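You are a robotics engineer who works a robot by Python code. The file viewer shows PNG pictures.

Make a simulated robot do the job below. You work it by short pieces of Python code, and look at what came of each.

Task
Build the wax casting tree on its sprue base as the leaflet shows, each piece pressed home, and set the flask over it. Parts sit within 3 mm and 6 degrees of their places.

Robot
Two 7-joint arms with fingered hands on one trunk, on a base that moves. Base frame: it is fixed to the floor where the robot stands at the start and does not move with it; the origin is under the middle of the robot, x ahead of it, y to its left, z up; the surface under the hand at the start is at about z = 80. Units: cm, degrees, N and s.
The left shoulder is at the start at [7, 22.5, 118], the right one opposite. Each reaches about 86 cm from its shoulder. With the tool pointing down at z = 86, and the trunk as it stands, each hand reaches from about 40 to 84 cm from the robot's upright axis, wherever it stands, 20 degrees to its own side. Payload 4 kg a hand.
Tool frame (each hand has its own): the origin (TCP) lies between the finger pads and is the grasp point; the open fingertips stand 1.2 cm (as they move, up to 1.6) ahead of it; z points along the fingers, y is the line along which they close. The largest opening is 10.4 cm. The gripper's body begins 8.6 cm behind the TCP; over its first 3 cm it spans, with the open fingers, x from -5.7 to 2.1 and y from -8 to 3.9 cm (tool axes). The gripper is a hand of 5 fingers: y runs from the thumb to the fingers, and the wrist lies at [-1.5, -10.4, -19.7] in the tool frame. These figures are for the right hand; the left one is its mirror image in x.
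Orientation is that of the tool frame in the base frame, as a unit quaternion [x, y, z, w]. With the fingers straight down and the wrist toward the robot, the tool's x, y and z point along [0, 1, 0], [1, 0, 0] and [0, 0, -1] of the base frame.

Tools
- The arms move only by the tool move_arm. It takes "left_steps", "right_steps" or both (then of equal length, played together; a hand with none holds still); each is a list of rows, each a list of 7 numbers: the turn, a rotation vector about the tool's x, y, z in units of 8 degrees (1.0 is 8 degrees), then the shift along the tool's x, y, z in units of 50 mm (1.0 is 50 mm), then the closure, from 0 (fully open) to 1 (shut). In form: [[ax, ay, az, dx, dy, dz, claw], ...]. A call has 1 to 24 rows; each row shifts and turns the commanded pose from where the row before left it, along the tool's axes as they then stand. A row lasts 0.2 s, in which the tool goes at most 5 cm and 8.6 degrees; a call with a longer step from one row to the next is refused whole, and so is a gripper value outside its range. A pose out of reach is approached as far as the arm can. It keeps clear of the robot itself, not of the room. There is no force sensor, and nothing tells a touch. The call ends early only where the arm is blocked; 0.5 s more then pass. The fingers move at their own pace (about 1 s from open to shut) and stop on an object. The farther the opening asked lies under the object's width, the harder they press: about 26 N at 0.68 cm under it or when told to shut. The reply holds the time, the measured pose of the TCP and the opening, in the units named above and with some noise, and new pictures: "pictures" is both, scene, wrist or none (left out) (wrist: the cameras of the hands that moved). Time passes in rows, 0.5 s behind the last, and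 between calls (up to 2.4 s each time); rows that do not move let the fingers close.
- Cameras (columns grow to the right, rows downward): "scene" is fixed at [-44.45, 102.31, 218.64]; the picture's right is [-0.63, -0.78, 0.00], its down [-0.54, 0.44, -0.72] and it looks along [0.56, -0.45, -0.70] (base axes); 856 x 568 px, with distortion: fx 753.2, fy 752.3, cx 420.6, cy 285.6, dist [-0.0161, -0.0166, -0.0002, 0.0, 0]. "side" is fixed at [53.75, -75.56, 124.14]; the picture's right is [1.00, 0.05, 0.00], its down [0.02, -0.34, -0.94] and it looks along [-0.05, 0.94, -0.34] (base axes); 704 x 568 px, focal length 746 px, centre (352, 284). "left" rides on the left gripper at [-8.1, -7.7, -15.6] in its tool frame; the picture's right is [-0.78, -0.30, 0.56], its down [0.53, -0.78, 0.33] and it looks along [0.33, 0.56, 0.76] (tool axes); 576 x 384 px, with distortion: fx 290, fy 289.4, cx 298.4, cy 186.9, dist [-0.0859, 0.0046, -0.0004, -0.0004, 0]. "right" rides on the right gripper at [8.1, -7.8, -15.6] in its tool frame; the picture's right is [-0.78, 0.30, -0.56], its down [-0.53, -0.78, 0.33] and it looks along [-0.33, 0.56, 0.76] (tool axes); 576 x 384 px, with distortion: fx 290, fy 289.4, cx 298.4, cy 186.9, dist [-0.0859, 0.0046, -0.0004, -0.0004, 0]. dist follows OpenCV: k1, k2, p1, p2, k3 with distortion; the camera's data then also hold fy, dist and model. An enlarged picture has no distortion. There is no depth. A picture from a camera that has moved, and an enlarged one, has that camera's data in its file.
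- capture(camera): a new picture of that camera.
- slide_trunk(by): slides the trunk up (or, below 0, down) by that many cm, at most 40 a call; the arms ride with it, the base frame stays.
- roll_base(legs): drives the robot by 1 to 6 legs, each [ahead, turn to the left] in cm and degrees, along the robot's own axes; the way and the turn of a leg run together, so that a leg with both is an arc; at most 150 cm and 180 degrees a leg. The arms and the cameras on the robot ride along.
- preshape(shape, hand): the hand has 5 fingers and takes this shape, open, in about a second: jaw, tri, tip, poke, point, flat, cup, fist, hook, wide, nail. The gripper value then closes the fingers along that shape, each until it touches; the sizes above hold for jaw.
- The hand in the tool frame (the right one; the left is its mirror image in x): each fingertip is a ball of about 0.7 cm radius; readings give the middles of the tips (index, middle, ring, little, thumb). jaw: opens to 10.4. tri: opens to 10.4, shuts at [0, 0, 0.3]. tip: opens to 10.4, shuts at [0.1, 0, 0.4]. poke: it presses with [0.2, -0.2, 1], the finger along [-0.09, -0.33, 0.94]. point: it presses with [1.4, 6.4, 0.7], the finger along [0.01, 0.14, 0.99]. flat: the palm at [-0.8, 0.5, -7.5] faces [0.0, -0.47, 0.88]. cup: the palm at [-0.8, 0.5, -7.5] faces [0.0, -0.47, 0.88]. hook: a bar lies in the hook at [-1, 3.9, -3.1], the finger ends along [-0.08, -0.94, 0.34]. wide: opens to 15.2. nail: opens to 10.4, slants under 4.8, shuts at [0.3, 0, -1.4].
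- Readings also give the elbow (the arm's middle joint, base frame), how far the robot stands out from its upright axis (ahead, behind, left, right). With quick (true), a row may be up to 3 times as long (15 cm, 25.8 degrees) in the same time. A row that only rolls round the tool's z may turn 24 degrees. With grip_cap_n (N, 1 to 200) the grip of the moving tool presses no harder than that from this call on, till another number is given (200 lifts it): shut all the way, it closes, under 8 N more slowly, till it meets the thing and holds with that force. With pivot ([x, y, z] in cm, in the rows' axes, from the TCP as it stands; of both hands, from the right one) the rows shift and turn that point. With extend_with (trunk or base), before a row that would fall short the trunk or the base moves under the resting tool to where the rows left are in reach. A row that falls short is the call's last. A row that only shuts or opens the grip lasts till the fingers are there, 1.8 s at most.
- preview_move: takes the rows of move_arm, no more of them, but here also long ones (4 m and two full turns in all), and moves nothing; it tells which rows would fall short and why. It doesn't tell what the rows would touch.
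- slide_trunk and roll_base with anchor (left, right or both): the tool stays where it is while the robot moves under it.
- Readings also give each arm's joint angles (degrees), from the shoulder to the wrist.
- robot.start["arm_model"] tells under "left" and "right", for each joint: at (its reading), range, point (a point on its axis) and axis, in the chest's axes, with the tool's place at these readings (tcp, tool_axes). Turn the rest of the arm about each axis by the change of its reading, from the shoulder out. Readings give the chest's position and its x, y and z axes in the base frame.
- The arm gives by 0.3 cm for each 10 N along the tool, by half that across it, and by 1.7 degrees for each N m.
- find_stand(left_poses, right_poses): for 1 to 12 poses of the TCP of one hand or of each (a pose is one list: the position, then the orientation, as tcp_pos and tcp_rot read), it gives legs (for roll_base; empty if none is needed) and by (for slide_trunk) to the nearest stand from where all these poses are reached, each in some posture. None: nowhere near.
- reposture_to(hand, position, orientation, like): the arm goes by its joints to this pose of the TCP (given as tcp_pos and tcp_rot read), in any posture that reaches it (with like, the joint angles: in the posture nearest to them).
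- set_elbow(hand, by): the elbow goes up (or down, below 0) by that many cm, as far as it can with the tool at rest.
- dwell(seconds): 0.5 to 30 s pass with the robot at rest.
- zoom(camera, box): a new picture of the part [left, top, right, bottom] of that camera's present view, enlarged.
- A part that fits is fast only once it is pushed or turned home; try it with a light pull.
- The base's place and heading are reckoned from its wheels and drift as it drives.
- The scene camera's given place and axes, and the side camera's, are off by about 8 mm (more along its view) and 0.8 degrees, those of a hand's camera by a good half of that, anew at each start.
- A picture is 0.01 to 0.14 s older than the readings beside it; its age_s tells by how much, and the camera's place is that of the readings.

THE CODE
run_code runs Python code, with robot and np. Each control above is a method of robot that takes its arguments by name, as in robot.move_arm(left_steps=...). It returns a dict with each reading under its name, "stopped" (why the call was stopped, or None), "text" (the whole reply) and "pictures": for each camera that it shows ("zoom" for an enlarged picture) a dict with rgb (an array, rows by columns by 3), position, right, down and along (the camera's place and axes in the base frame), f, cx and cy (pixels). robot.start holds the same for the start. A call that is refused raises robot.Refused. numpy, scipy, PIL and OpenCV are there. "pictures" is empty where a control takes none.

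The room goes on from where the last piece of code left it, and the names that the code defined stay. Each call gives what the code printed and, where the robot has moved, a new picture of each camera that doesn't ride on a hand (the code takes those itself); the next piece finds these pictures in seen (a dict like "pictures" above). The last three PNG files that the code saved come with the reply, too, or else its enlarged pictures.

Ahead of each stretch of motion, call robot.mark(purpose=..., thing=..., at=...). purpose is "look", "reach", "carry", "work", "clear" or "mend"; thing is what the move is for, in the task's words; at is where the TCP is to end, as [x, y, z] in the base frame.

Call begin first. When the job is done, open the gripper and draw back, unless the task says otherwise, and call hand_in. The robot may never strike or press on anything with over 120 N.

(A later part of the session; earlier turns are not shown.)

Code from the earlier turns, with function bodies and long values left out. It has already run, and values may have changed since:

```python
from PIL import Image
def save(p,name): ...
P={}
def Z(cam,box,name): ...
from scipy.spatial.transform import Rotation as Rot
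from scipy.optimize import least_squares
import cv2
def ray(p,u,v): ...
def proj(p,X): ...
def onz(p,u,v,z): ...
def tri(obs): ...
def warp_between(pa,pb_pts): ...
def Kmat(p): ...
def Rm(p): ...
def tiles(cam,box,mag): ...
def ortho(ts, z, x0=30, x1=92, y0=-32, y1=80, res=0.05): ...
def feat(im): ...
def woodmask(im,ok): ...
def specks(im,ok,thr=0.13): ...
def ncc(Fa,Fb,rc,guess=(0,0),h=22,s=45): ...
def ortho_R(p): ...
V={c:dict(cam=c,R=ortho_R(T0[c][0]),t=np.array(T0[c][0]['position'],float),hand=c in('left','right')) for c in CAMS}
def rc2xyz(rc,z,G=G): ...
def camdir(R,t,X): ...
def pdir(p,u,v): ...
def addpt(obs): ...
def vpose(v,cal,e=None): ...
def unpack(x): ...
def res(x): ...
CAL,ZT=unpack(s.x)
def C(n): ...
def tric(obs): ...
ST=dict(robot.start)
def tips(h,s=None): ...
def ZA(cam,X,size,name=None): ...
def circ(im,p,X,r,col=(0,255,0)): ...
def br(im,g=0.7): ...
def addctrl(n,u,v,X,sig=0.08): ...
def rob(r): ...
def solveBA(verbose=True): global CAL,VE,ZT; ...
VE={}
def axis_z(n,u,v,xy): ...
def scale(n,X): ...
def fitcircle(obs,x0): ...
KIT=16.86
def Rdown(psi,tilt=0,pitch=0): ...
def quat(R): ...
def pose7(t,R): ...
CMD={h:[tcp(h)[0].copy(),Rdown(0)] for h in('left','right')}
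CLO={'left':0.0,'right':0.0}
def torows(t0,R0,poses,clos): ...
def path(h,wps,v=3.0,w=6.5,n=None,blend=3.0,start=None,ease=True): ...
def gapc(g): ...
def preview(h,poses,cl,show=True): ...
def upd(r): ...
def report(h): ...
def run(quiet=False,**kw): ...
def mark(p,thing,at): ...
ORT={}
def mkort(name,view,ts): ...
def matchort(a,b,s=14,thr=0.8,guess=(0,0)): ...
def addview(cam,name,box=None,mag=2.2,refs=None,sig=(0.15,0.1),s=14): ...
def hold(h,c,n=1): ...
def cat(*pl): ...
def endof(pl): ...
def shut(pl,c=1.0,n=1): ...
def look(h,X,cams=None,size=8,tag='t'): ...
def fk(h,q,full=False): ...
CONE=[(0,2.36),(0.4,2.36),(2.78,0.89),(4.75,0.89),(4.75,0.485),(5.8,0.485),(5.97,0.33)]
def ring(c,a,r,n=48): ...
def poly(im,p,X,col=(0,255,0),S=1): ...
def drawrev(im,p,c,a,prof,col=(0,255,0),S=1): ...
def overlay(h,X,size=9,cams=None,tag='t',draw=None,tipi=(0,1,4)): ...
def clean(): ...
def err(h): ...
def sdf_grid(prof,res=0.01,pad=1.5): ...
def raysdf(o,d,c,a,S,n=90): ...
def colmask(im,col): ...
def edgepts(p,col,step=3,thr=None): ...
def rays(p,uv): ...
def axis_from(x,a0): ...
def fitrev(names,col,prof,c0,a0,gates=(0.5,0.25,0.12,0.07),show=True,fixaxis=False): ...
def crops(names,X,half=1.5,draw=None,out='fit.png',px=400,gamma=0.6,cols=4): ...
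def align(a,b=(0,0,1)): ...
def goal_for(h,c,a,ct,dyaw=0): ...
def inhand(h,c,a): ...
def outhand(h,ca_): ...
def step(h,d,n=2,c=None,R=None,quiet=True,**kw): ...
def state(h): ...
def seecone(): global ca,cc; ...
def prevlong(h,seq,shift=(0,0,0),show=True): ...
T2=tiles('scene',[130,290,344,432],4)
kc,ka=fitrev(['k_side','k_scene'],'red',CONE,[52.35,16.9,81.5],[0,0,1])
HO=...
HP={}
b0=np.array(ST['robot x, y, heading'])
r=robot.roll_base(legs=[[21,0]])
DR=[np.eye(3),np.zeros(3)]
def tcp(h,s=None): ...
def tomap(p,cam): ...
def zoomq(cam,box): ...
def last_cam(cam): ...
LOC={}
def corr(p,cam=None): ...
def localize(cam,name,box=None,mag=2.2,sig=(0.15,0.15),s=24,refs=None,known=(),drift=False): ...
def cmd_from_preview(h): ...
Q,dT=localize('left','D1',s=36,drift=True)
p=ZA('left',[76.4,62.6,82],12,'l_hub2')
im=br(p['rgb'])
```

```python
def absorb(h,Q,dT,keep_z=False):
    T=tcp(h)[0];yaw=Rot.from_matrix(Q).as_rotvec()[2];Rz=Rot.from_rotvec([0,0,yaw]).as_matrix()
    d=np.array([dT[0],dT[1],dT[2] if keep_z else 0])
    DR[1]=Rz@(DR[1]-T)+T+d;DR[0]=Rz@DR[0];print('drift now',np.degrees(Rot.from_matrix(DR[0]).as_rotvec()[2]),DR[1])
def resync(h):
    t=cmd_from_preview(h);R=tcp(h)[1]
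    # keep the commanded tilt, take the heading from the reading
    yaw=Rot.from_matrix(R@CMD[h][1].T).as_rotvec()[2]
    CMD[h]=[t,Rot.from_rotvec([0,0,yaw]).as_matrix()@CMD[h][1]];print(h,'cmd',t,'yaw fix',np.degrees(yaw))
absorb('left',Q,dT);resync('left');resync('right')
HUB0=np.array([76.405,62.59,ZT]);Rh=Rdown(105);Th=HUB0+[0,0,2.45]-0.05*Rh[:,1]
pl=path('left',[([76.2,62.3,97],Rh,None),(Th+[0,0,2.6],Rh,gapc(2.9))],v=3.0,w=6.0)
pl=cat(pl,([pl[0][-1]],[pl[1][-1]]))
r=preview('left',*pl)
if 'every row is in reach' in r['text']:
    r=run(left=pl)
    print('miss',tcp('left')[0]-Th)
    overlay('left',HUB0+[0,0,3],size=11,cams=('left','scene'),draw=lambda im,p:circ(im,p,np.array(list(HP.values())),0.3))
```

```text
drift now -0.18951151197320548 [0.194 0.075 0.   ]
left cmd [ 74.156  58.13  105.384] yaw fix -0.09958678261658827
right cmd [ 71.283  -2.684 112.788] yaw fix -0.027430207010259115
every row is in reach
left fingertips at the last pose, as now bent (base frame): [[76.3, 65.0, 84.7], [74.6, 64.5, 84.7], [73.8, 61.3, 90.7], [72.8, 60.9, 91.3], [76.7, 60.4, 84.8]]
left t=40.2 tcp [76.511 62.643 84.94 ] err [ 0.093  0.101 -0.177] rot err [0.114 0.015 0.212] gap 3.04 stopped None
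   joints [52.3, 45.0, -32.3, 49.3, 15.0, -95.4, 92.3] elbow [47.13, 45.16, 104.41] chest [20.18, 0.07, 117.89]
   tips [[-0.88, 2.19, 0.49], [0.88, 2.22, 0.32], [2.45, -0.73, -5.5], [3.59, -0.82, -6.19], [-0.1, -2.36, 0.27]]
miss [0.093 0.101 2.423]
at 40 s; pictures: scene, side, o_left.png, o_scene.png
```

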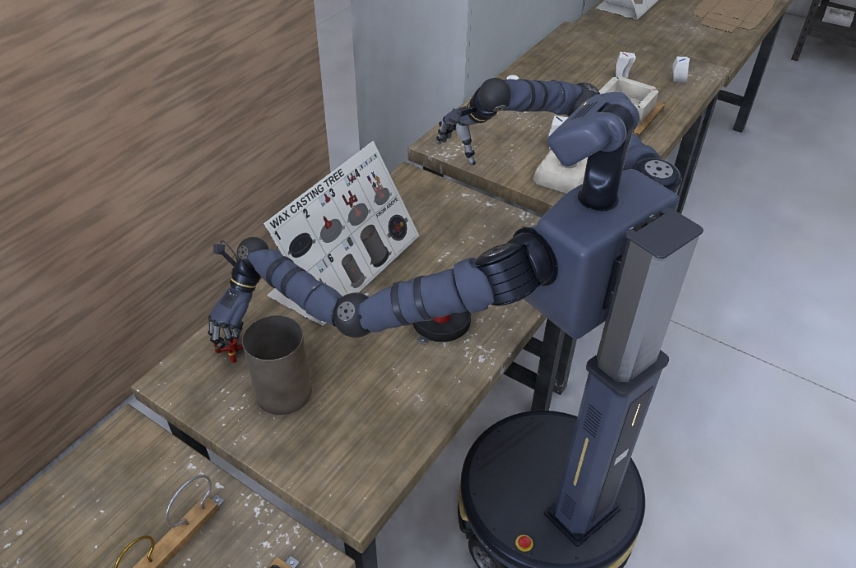

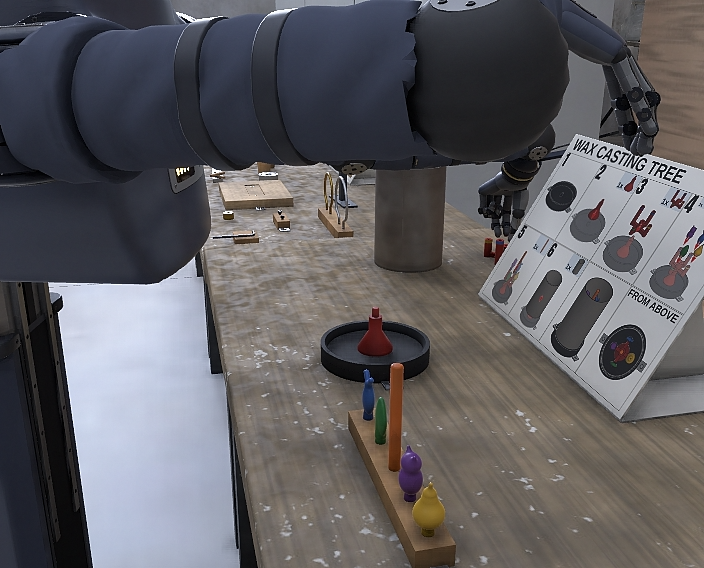

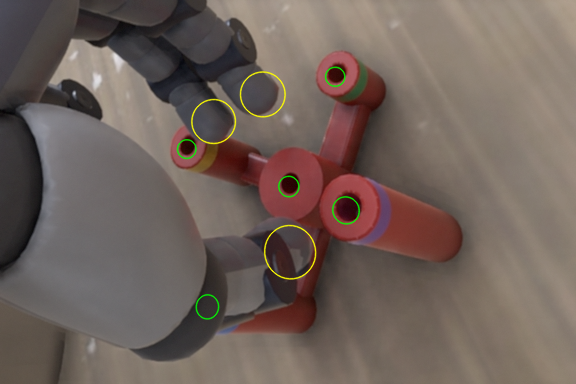

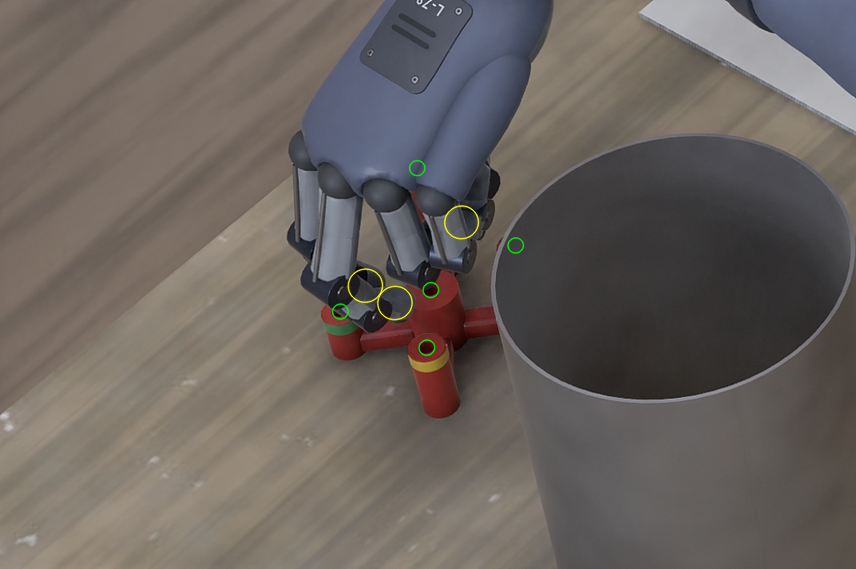

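```python
pl=path('left',[(CMD['left'][0]+[-0.03,-0.06,-2.48],None,None)],v=0.8)
r=run(left=cat(pl,([pl[0][-1]],[pl[1][-1]])))
e=tcp('left')[0]-Th;print('miss',e,'in tool',e@Rh)
if np.abs(e@Rh).max()<0.22:
    r=run(left=hold('left',1.0),grip_cap_n=7)
overlay('left',HUB0+[0,0,3],size=11,cams=('left','scene'),draw=lambda im,p:circ(im,p,np.array(list(HP.values())),0.3))
```

```text
left t=41.3 tcp [76.431 62.613 82.57 ] err [ 0.043  0.132 -0.067] rot err [-0.015  0.114  0.098] gap 3.04 stopped None
   joints [51.1, 43.5, -32.3, 46.5, 14.4, -92.3, 93.2] elbow [47.32, 44.66, 103.54] chest [20.19, 0.06, 117.89]
   tips [[-0.88, 2.19, 0.49], [0.88, 2.22, 0.32], [2.45, -0.73, -5.5], [3.59, -0.82, -6.19], [-0.1, -2.36, 0.27]]
miss [0.013 0.072 0.053] in tool [-0.031  0.066 -0.053]
left t=42.8 tcp [76.421 62.603 82.58 ] err [ 0.033  0.122 -0.057] rot err [-0.015  0.114  0.098] gap 1.62 stopped None
   joints [51.0, 43.6, -32.3, 46.6, 14.4, -92.3, 93.2] elbow [47.32, 44.66, 103.54] chest [20.18, 0.06, 117.89]
   tips [[-0.94, 1.59, 0.44], [0.93, 1.48, 0.44], [2.49, -0.72, -5.84], [3.6, -0.89, -6.44], [0.08, -1.43, 0.25]]
at 43 s; pictures: scene, side, o_left.png, o_scene.png
```

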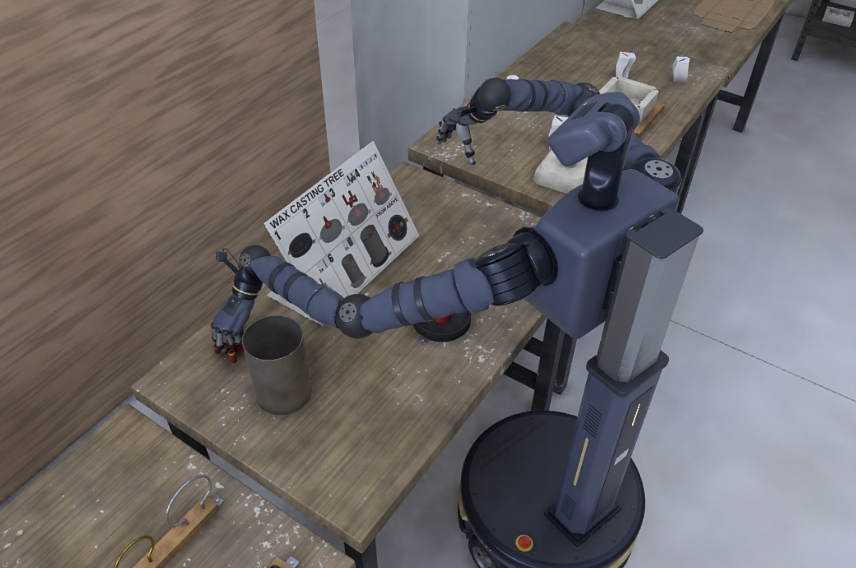

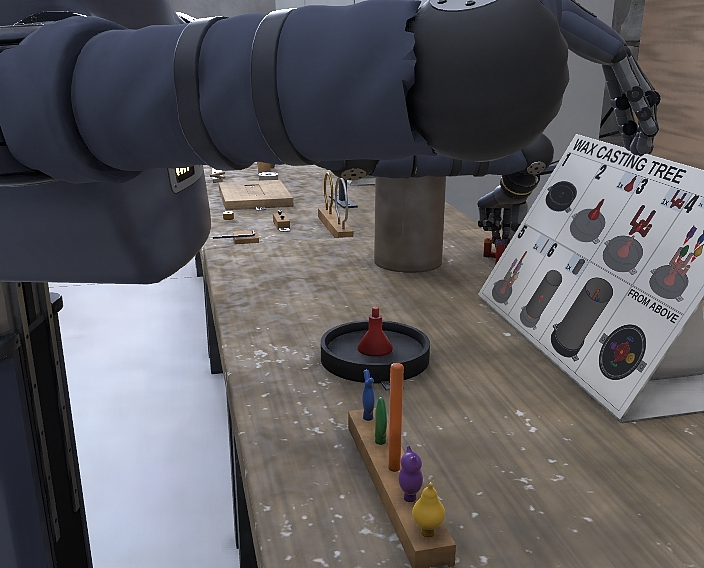

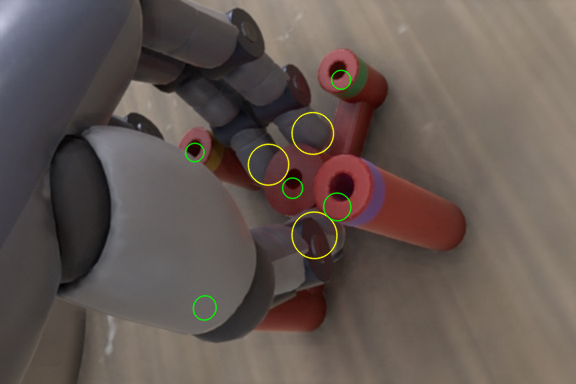

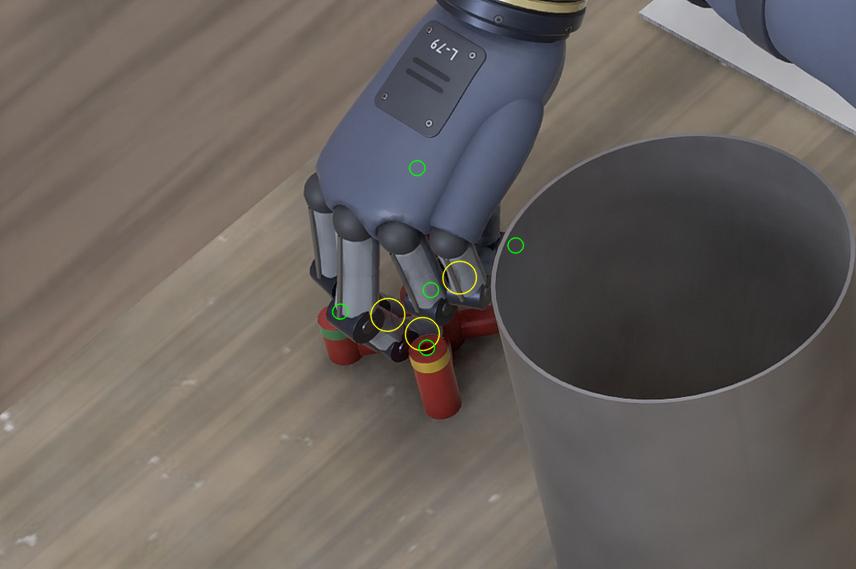

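```python
# hub frame: x towards blue (ahead in the leaflet), y towards purple (left), origin under the middle
POST=dict(centre=(0,0,2.75,1.10),blue=(3.69,0,4.765,0.775),purple=(0,3.69,6.07,0.775),green=(-3.69,0,2.15,0.775),yellow=(0,-3.69,3.45,0.775))
def sd_cyl(X,x,y,z0,z1,r):
    a=np.hypot(X[...,0]-x,X[...,1]-y)-r;b=np.abs(X[...,2]-(z0+z1)/2)-(z1-z0)/2
    return np.minimum(np.maximum(a,b),0)+np.hypot(np.maximum(a,0),np.maximum(b,0))
def sd_box(X,c,h,rr=0.12):
    q=np.abs(X-c)-(np.array(h)-rr);return np.linalg.norm(np.maximum(q,0),axis=-1)+np.minimum(q.max(-1),0)-rr
def sd_hub(X):
    d=[sd_cyl(X,x,y,0,h,r) for x,y,h,r in POST.values()]
    d+=[sd_box(X,[0,0,0.48],[3.4,0.48,0.48]),sd_box(X,[0,0,0.48],[0.48,3.4,0.48])]
    return np.min(d,0)
def raymin(sd,o,d,c,R,L,mid,n=70):
    o=(o-c)@R;d=d@R;t0=((mid-o)*d).sum(1);t=t0[:,None]+np.linspace(-L,L,n)[None]
    v=sd(o[:,None]+t[...,None]*d[:,None]);tb=t[np.arange(len(t)),v.argmin(1)]
    t=tb[:,None]+np.linspace(-1,1,13)[None]*2*L/n
    return sd(o[:,None]+t[...,None]*d[:,None]).min(1)
def fitsd(names,col,sd,c,R,L,mid,gates=(0.45,0.25,0.12,0.07),prior=(2.0,10),draw=None,pts=(),half=190,out='fit.png',step=3):
    E={n:edgepts(P[n],col,step=step) for n in names};RY={n:rays(P[n],E[n]) for n in names};mid=np.array(mid,float)
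    c0,R0=np.array(c,float),R.copy();x=np.zeros(6)
    def pose(x):
        Rn=Rot.from_rotvec(x[3:]).as_matrix()@R0;return c0+R0@mid+x[:3]-Rn@mid,Rn
    for g in gates:
        K={n:np.abs(raymin(sd,*RY[n],*pose(x),L,mid))<g if len(E[n]) else np.zeros(0,bool) for n in names}
        o=np.concatenate([RY[n][0][K[n]] for n in names]);d=np.concatenate([RY[n][1][K[n]] for n in names])
        def f(x):
            cc_,RR=pose(x);r=[raymin(sd,o,d,cc_,RR,L,mid),0.03*x[:3]/prior[0],0.03*x[3:]/np.radians(prior[1])]
            for n,u,v,Xm in pts:
                oo,dd=ray(C(n),u,v);w=cc_+RR@np.array(Xm)-oo;r+=[w-dd*(w@dd)]*12
            return np.concatenate(r)
        s=least_squares(f,x,loss='cauchy',f_scale=g/4,x_scale=[1,1,1,0.3,0.3,0.3],jac=lambda x:np.stack([(f(x+e)-f(x-e))/(2*e.sum()) for e in np.diag([0.01]*3+[0.003]*3)],1),max_nfev=10);x=s.x
    c,R=pose(x);ims=[]
    for n in names:
        rr=raymin(sd,*RY[n],c,R,L,mid) if len(E[n]) else np.zeros(0);k=abs(rr)<gates[-1];print('  ',n,k.sum(),'of',len(k),'rms %.3f mean %.3f'%(rr[k].std(),rr[k].mean()) if k.any() else '')
        im=br(P[n]['rgb'],0.8)
        if draw:draw(im,P[n],c,R)
        for (u,v),kk in zip(E[n],k):cv2.circle(im,(int(round(u)),int(round(v))),1,(0,255,0) if kk else (255,255,0),-1)
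        uv=proj(corr(P[n]),c+R@mid)[0];ims.append(cv2.getRectSubPix(im,(2*half,2*half),tuple(uv)))
    Image.fromarray(np.concatenate(ims,1)).save(out)
    return c,R
def drawhub(im,p,c,R):
    for x,y,h,r in POST.values():drawrev(im,p,c+R@[x,y,0],R[:,2],[(h,r),(h,0.31)],(0,255,255))
def Rz(a): return Rot.from_euler('z',a,degrees=True).as_matrix()
def ypr(R): return 'yaw %.2f lean x %.2f y %.2f'%(np.degrees(np.arctan2(R[1,0],R[0,0])),np.degrees(R[0,2]),np.degrees(R[1,2]))
def inhandR(h,c,R):
    t,Rt=tcp(h);return Rt.T@(c-t),Rt.T@R
hc,hR=fitsd(['t_left','t_scene'],'red',sd_hub,HUB0+[0,0.1,0.1],Rot.from_euler('x',-2,degrees=True).as_matrix()@Rz(-119.05),5.5,[0,0,2.5],draw=drawhub,out='fit0.png')
print(hc,ypr(hR));HELD=inhandR('left',hc,hR);H0=HELD
mark('carry','wax branch hub',[52.35,16.9,88.7])
r=run(left=path('left',[(CMD['left'][0]+[0,0,3.2],None,None)],v=1.0))
hc,hR=outhand('left',HELD)
for cam in ('left','scene','side'):ZA(cam,hc+[0,0,2.5],12,'t_'+cam)
hc,hR=fitsd(['t_left','t_scene','t_side'],'red',sd_hub,hc,hR,5.5,[0,0,2.5],draw=drawhub)
print(hc,ypr(hR));HELD=inhandR('left',hc,hR);print(H0[0],HELD[0])
```

```text
t_left 251 of 499 rms 0.020 mean -0.015
   t_scene 44 of 225 rms 0.036 mean -0.014
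[76.46  62.879 80.024] yaw -116.51 lean x -0.37 y 0.14
left t=44.3 tcp [76.411 62.443 85.79 ] err [ 0.023 -0.038 -0.047] rot err [-0.015  0.114  0.098] gap 1.67 stopped None
   joints [52.2, 45.2, -31.5, 50.8, 14.6, -96.9, 91.9] elbow [47.14, 45.24, 104.76] chest [20.19, 0.06, 117.89]
   tips [[-0.94, 1.59, 0.44], [0.93, 1.48, 0.44], [2.5, -0.63, -6.43], [3.63, -0.63, -6.89], [0.08, -1.43, 0.25]]
   t_left 210 of 468 rms 0.026 mean -0.015
   t_scene 111 of 311 rms 0.029 mean -0.017
   t_side 125 of 456 rms 0.040 mean -0.003
[76.488 62.585 83.222] yaw -117.39 lean x -1.40 y 0.95
[-0.114  0.256  2.556] [-0.117  0.116  2.568]
at 44 s; pictures: scene, side, fit0.png, fit.png
```

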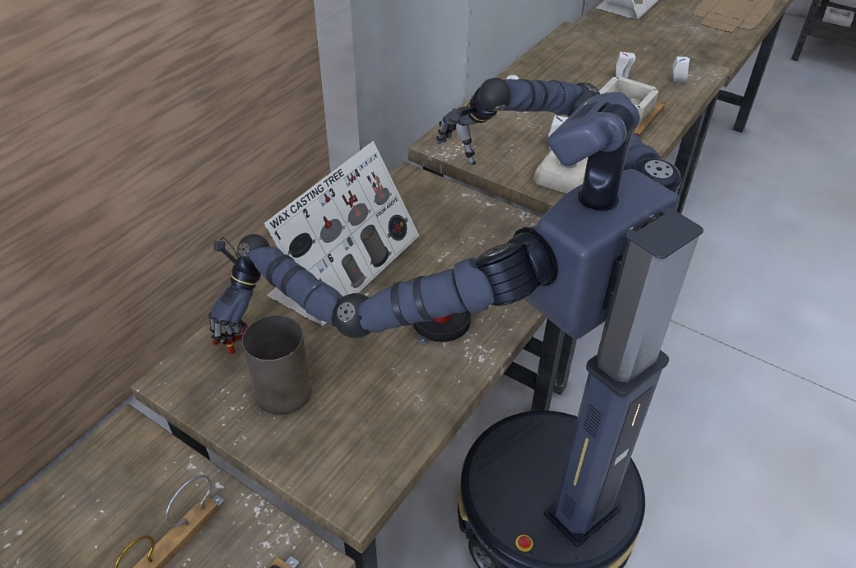

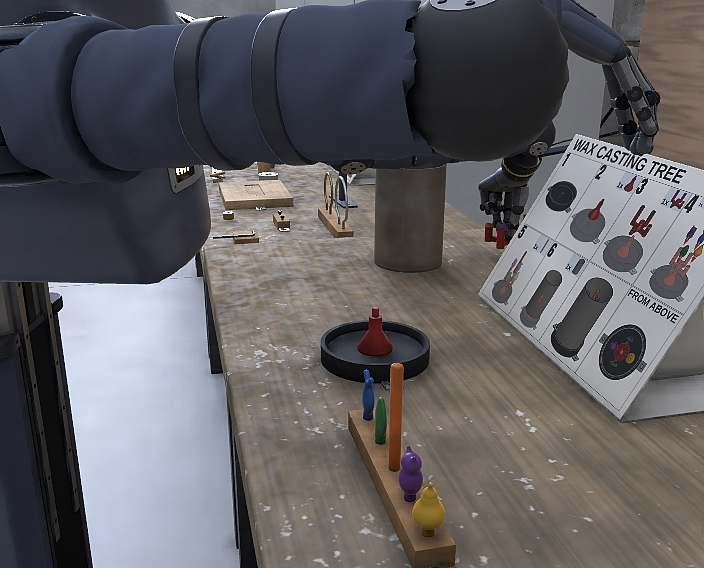

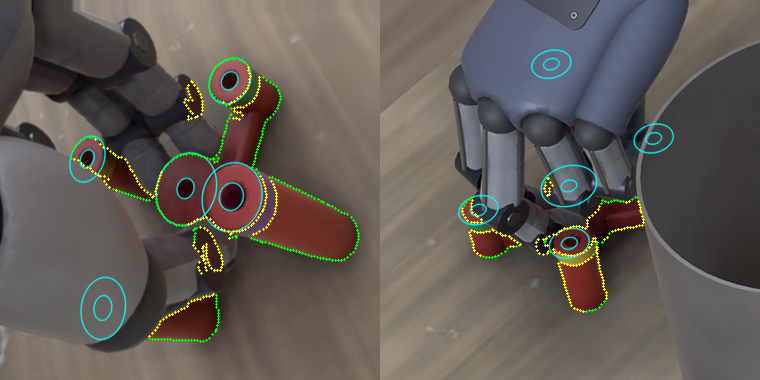

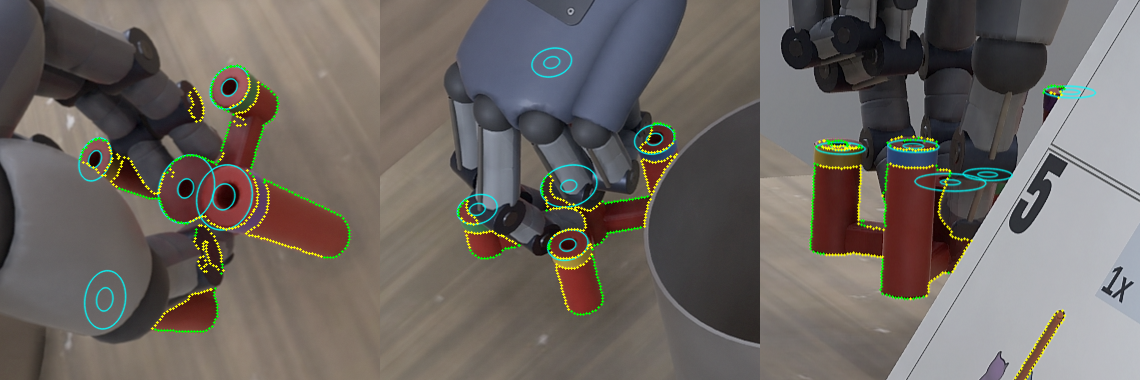

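```python
pl=path('left',[([76.3,62.2,94],Rdown(100),None),([75,58,102],Rdown(68),None),([70,45,103.5],Rdown(10),None)],v=2.8,w=6.5,blend=3)
print(len(pl[0]));r=preview('left',*pl)
if 'every row is in reach' in r['text']:
    r=run(left=pl)
    if ST['left_finger_gap']>1.2 and not r['stopped']:
        r=robot.roll_base(legs=[[-20.6,0]]);upd(r);print(ST['robot x, y, heading'],ST['left_finger_gap'],ST['stopped'])
        Q,dT=localize('left','D2',s=36,drift=True);absorb('left',Q,dT);resync('left');resync('right')
        report('left')
```

```text
21
every row is in reach
left fingertips at the last pose, as now bent (base frame): [[71.5, 44.5, 103.1], [71.0, 46.3, 103.1], [68.7, 47.5, 109.9], [68.5, 48.7, 110.4], [68.2, 44.9, 103.2]]
left t=48.9 tcp [ 70.053  44.914 103.56 ] err [ 0.053 -0.086  0.06 ] rot err [0.074 0.088 0.199] gap 1.56 stopped None
   joints [28.7, 81.2, -13.1, 111.7, 68.0, -76.7, 33.9] elbow [31.39, 54.9, 113.85] chest [20.19, 0.06, 117.94]
   tips [[-0.94, 1.59, 0.44], [0.92, 1.38, 0.39], [2.58, -0.55, -6.48], [3.57, -0.66, -6.92], [0.08, -1.43, 0.25]]
[-0.3, 0.03, 0.7] 1.56 None
D2 105 matches, rot [-0.049 -0.006  0.014] TCP shift [-0.198  0.016 -0.122] med res 0.005
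drift now -0.1754418678540078 [0.007 0.079 0.   ]
left cmd [ 49.037  45.274 103.578] yaw fix 0.6245047703496727
right cmd [ 50.685  -2.349 112.788] yaw fix 0.5003070739253298
left t=50.9 tcp [ 48.906  45.37  103.49 ] err [-0.131  0.096 -0.088] rot err [-0.073 -0.088  0.   ] gap 1.56 stopped None
   joints [28.7, 81.2, -13.2, 111.6, 67.9, -76.7, 33.9] elbow [10.38, 54.99, 113.97] chest [-0.25, -0.1, 118.02]
   tips [[-0.94, 1.59, 0.44], [0.92, 1.38, 0.39], [2.58, -0.55, -6.48], [3.57, -0.66, -6.92], [0.08, -1.43, 0.25]]
at 51 s; pictures: scene, side, 284_zoom.png, 285_zoom.png, 286_zoom.png
```

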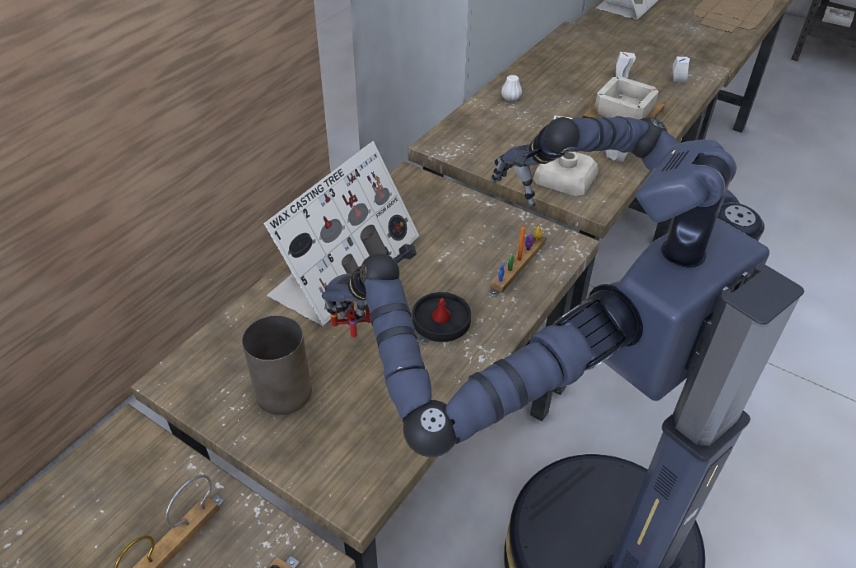

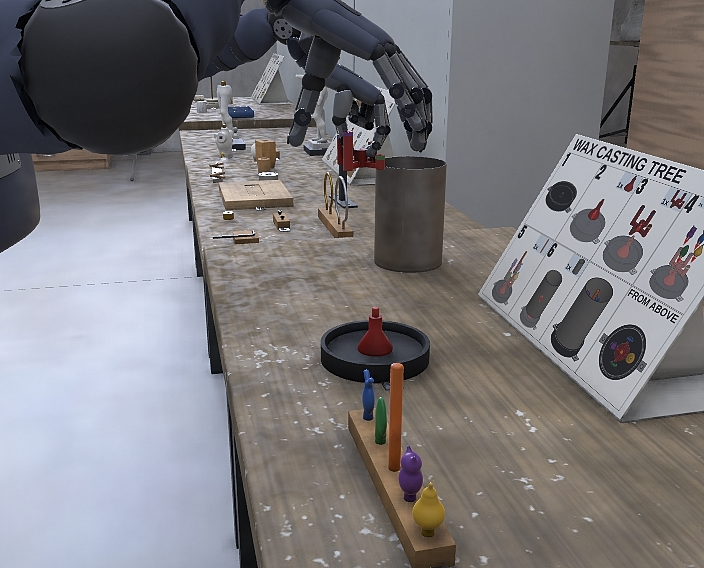

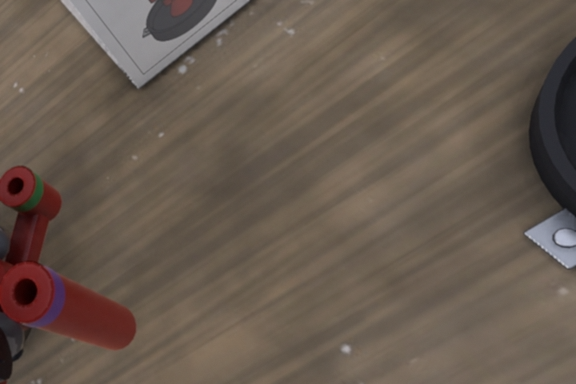

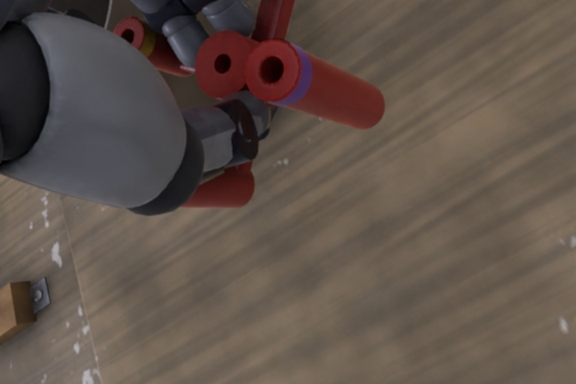

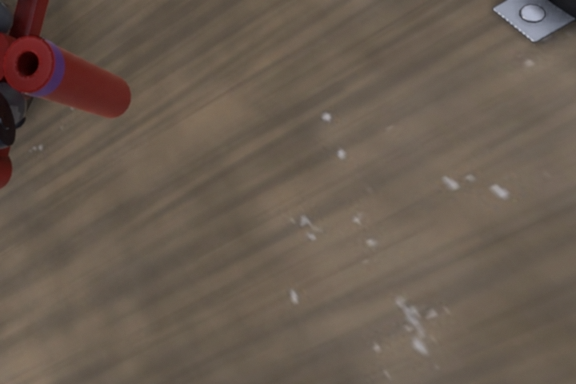

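```python
TREE=np.array([52.355,16.91,86.20])
def seehub(cams=('left','scene','side'),c=None,R=None,**kw):
    global hc,hR
    if c is None:c,R=hc,hR
    for cam in cams:ZA(cam,c+[0,0,2.5],11,'t_'+cam)
    hc,hR=fitsd(['t_'+k for k in cams],'red',kw.pop('sd',sd_hub),c,R,5.5,[0,0,2.5],draw=drawhub,**kw)
    print('hub',hc,ypr(hR),'off',hc-TREE)
hc,hR=outhand('left',HELD);print(hc,ypr(hR))
seehub();HELD=inhandR('left',hc,hR);print(HELD[0])
def goalR(h,held,ct,Rt):
    R=Rt@held[1].T;return np.array(ct)-R@held[0],R
T,R=goalR('left',HELD,TREE+[0,0,1.75],Rz(KIT));print(T,np.degrees(np.arctan2(R[1,1],R[0,1])))
pl=path('left',[([50.5,33,100],Rdown(-45),None),([52.2,19,94.5],Rdown(-108),None),(T+[0,0,1.8],R,None),(T,R,None)],v=2.2,w=7.0,blend=2)
pl=cat(pl,([pl[0][-1]],[1.0]));print(len(pl[0]))
rows=torows(*CMD['left'],*pl);print(np.abs(np.linalg.norm(np.array(rows)[:,:3],axis=1)).max()*8)
r=preview('left',pl[0][:24],pl[1][:24])
```

```text
[ 49.046  45.273 100.923] yaw 148.14 lean x 0.96 y 1.51
   t_left 194 of 450 rms 0.035 mean -0.011
   t_scene 158 of 451 rms 0.028 mean -0.011
   t_side 257 of 566 rms 0.027 mean -0.010
hub [ 49.112  45.124 101.038] yaw 150.20 lean x -0.77 y -0.46 off [-3.243 28.214 14.838]
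[-0.275  0.154  2.452]
[52.666 16.854 90.402] -122.72075606204622
26
6.503574750113184
every row is in reach
left fingertips at the last pose, as now bent (base frame): [[51.0, 16.1, 90.5], [52.6, 15.3, 90.5], [55.0, 15.9, 97.3], [55.9, 15.4, 97.8], [53.4, 18.2, 90.6]]
at 51 s; pictures: scene, side, fit.png
```

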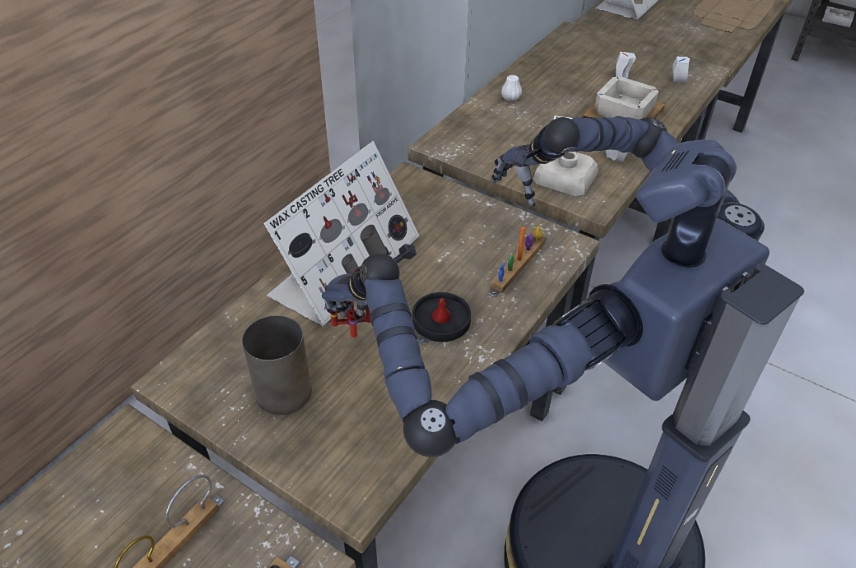

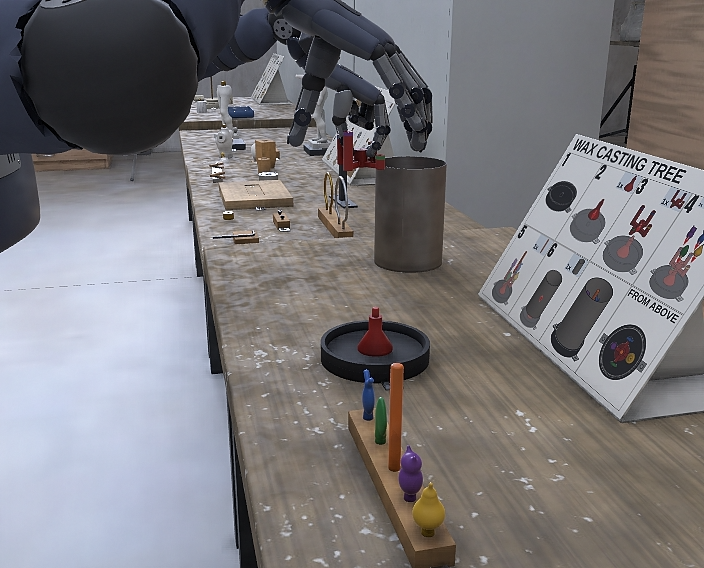

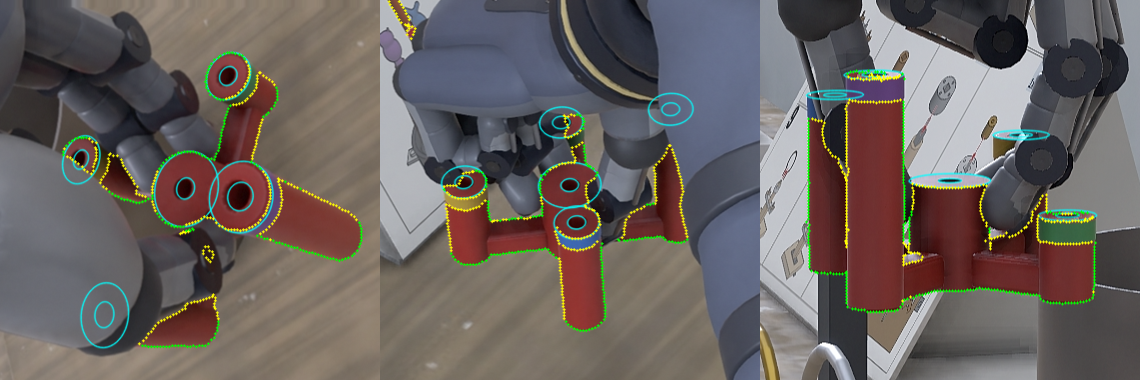

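```python
def mk_sd(pp):
    Rr,rp,rc,hb,hp,hg,hy,hcn,aw,ah=pp
    def sd(X):
        d=[sd_cyl(X,Rr,0,0,hb,rp),sd_cyl(X,0,Rr,0,hp,rp),sd_cyl(X,-Rr,0,0,hg,rp),sd_cyl(X,0,-Rr,0,hy,rp),sd_cyl(X,0,0,0,hcn,rc),
           sd_box(X,[0,0,ah/2],[3.4,aw,ah/2]),sd_box(X,[0,0,ah/2],[aw,3.4,ah/2])]
        return np.min(d,0)
    return sd
pp0=np.array([3.69,0.775,1.10,4.765,6.07,2.15,3.45,2.75,0.48,0.96])
sets=[(['c_hub','l_hub','l_hub2','s_hub'],HUB0.copy(),Rz(-119.05)),(['t_scene','t_side','t_left'],hc.copy(),hR.copy())]
RYS=[[rays(P[n],edgepts(P[n],'red',step=3)) for n in s[0]] for s in sets]
RYS=[(np.concatenate([r[0] for r in rr]),np.concatenate([r[1] for r in rr])) for rr in RYS]
x=np.zeros(22);mid=np.array([0,0,2.5])
def ps(x,i): return sets[i][1]+x[10+6*i:13+6*i],Rot.from_rotvec(x[13+6*i:16+6*i]).as_matrix()@sets[i][2]
for g in (0.2,0.14,0.1,0.07):
    K=[abs(raymin(mk_sd(pp0+x[:10]),*RYS[i],*ps(x,i),5.5,mid))<g for i in range(2)]
    f=lambda x:np.concatenate([raymin(mk_sd(pp0+x[:10]),RYS[i][0][K[i]],RYS[i][1][K[i]],*ps(x,i),5.5,mid) for i in range(2)]+[x*0.1])
    s=least_squares(f,x,loss='cauchy',f_scale=g/3,jac=lambda x:np.stack([(f(x+e)-f(x-e))/(2*e.sum()) for e in np.eye(22)*0.004],1),max_nfev=6);x=s.x
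    print(g,[k.sum() for k in K],pp0+x[:10])
for i in range(2):print(ps(x,i)[0],ypr(ps(x,i)[1]))
PPH=pp0+x[:10];sd_hub2=mk_sd(PPH)
hc,hR=fitsd(['t_left','t_scene','t_side'],'red',sd_hub2,*ps(x,1),5.5,mid,draw=drawhub,gates=(0.15,0.1,0.07));print(hc,ypr(hR))
```

```text
0.2 [np.int64(1240), np.int64(881)] [3.692 0.727 1.079 4.767 6.038 2.215 3.498 2.821 0.449 0.983]
0.14 [np.int64(1225), np.int64(848)] [3.691 0.728 1.08  4.772 6.064 2.229 3.497 2.831 0.45  0.988]
0.1 [np.int64(1198), np.int64(786)] [3.688 0.729 1.083 4.789 6.1   2.251 3.517 2.831 0.449 1.001]
0.07 [np.int64(1173), np.int64(737)] [3.686 0.73  1.086 4.8   6.128 2.264 3.517 2.83  0.45  1.011]
[76.394 62.599 80.042] yaw -119.08 lean x 0.10 y 0.02
[ 49.075  45.138 101.038] yaw 150.72 lean x -0.42 y -0.78
   t_left 256 of 450 rms 0.032 mean -0.007
   t_scene 218 of 451 rms 0.029 mean -0.012
   t_side 252 of 566 rms 0.025 mean 0.005
[ 49.078  45.136 101.039] yaw 150.74 lean x -0.45 y -0.73
at 51 s; pictures: fit.png
```

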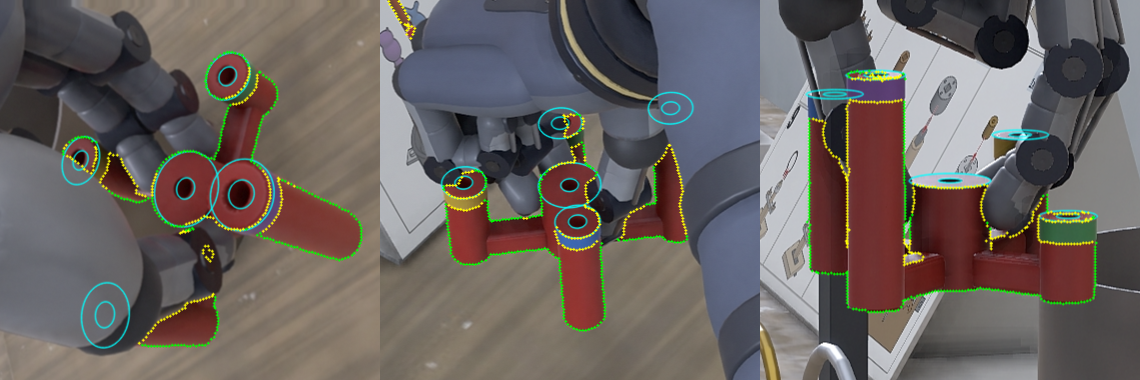

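```python
POST=dict(centre=(0,0,2.8,1.09),blue=(3.69,0,4.8,0.75),purple=(0,3.69,6.1,0.75),green=(-3.69,0,2.2,0.75),yellow=(0,-3.69,3.5,0.75))
sd_hub=mk_sd([3.688,0.735,1.086,4.8,6.1,2.21,3.5,2.8,0.45,1.0])
HELD=inhandR('left',hc,hR)
T,R=goalR('left',HELD,TREE+[0,0,1.8],Rz(KIT))
pl=path('left',[([50.5,33,100],Rdown(-45),None),([52.2,19,94.5],Rdown(-108),None),(T+[0,0,1.8],R,None),(T,R,None)],v=2.2,w=7.0,blend=2,n=23)
pl=cat(pl,([pl[0][-1]],[1.0]))
r=run(left=pl)
hc,hR=outhand('left',HELD);print(hc,ypr(hR))
localize('left','D3')
seehub()
Image.fromarray(br(P['t_side']['rgb'])).save('o_side.png');Image.fromarray(br(P['t_scene']['rgb'])).save('o_scene.png')
```

```text
left t=55.7 tcp [52.649 16.778 90.2  ] err [-0.004 -0.058 -0.249] rot err [-0.318  0.121  0.203] gap 1.6 stopped None
   joints [58.5, 29.4, -47.4, 73.3, 93.6, -104.4, -84.6] elbow [32.22, 37.87, 103.69] chest [-0.13, -0.1, 117.88]
   tips [[-0.94, 1.59, 0.44], [0.92, 1.38, 0.39], [2.58, -0.55, -6.48], [3.57, -0.66, -6.92], [0.08, -1.43, 0.25]]
[52.346 16.837 87.751] yaw 17.06 lean x 0.12 y 0.32
D3 128 matches, rot [0.053 0.042 0.024] TCP shift [0.07  0.054 0.036] med res 0.003
   t_left 192 of 467 rms 0.023 mean 0.002
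   t_scene 176 of 405 rms 0.027 mean -0.005
   t_side 333 of 935 rms 0.021 mean -0.010
hub [52.357 16.796 87.869] yaw 16.86 lean x 0.78 y -0.86 off [ 0.002 -0.114  1.669]
at 56 s; pictures: scene, side, fit.png, o_side.png, o_scene.png
```

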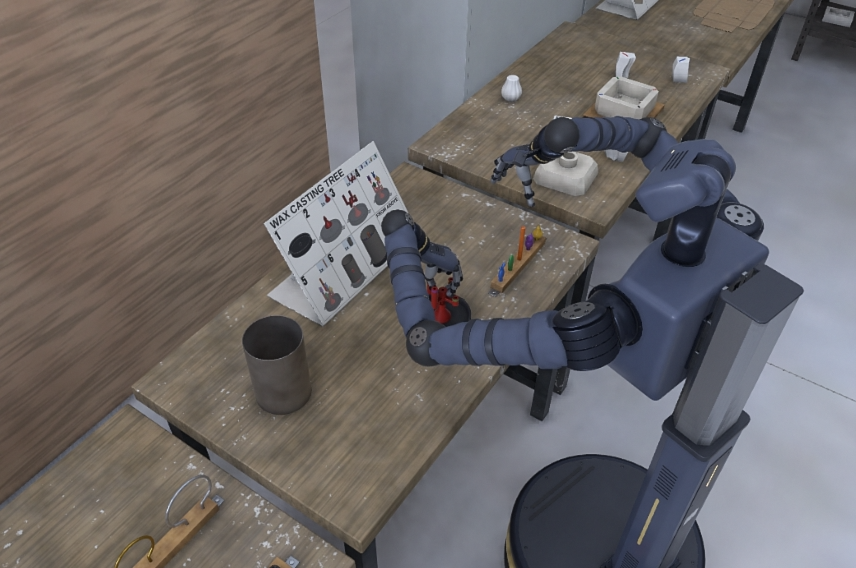

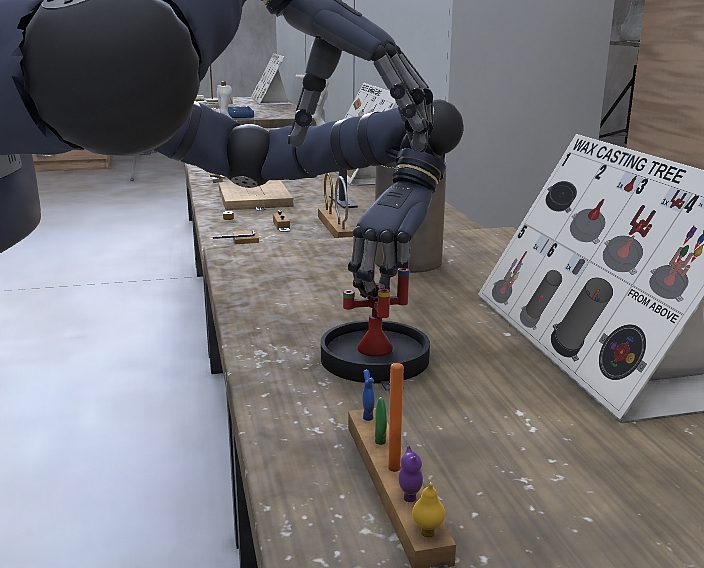

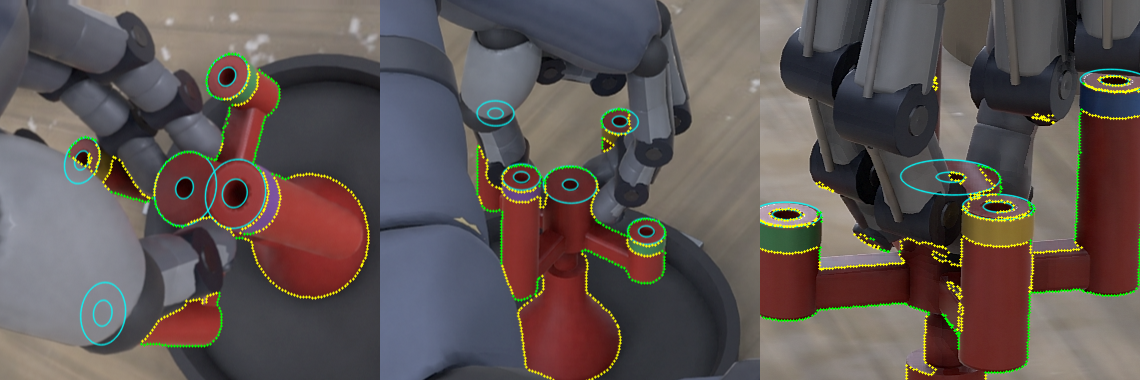

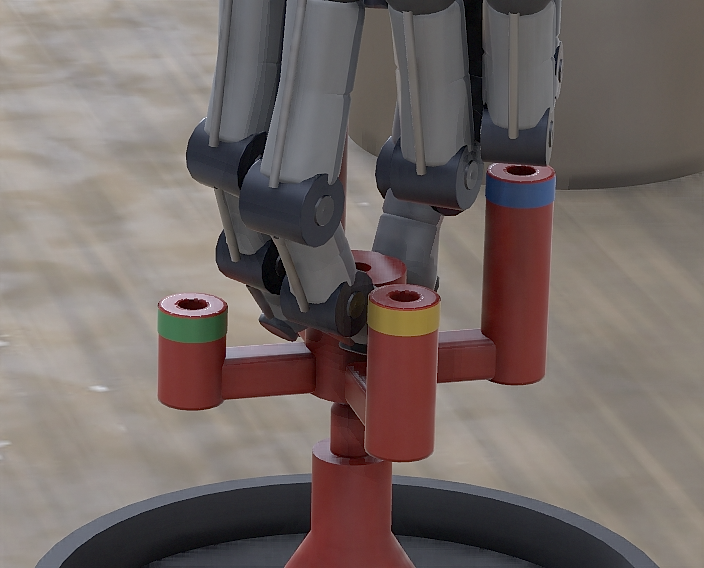

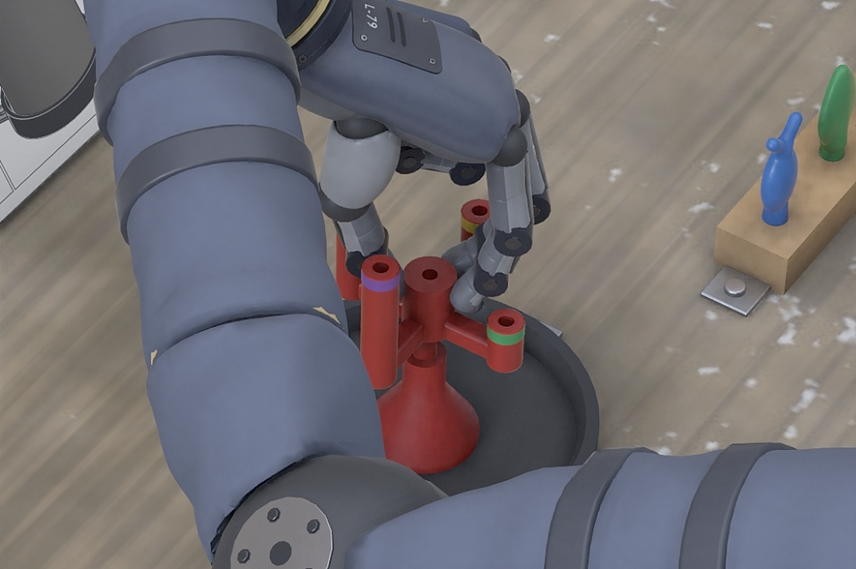

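```python
HELD=inhandR('left',hc,hR)
def aim(h,held,ct,Rt,k=0.5):
    """commanded pose for the held thing's pose (ct,Rt); k of the present tracking error is taken to stay"""
    T,R=goalR(h,held,ct,Rt);return T-k*err(h),R
def stateR(h):
    c,R=outhand(h,HELD);print('t=%.1f'%ST['time_s'],'part',c,ypr(R),'err',err(h),'gap',ST[h+'_finger_gap']);return c,R
T,R=aim('left',HELD,TREE+[0,0,1.35],Rz(KIT))
run(left=path('left',[(T,R,None)],n=2,ease=False),quiet=True);c,Rr=stateR('left')
d=TREE[:2]-c[:2]
if np.linalg.norm(d)<0.2:
    step('left',[*(0.6*d),TREE[2]+0.55-c[2]],n=3);c,Rr=stateR('left')
seehub(c=c,R=Rr)
Image.fromarray(br(P['t_side']['rgb'])).save('o_side.png')
```

```text
t=56.6 part [52.267 17.079 87.596] yaw 16.86 lean x 0.06 y 0.32 err [-0.087  0.153 -0.079] gap 1.6
t=57.5 part [52.39  16.938 86.795] yaw 16.75 lean x -0.01 y 0.10 err [-0.02   0.103 -0.033] gap 1.6
   t_left 199 of 455 rms 0.020 mean -0.004
   t_scene 160 of 365 rms 0.023 mean -0.005
   t_side 321 of 896 rms 0.021 mean -0.009
hub [52.373 16.893 86.695] yaw 16.96 lean x -0.73 y -0.94 off [ 0.018 -0.017  0.495]
at 58 s; pictures: scene, side, fit.png, o_side.png
```

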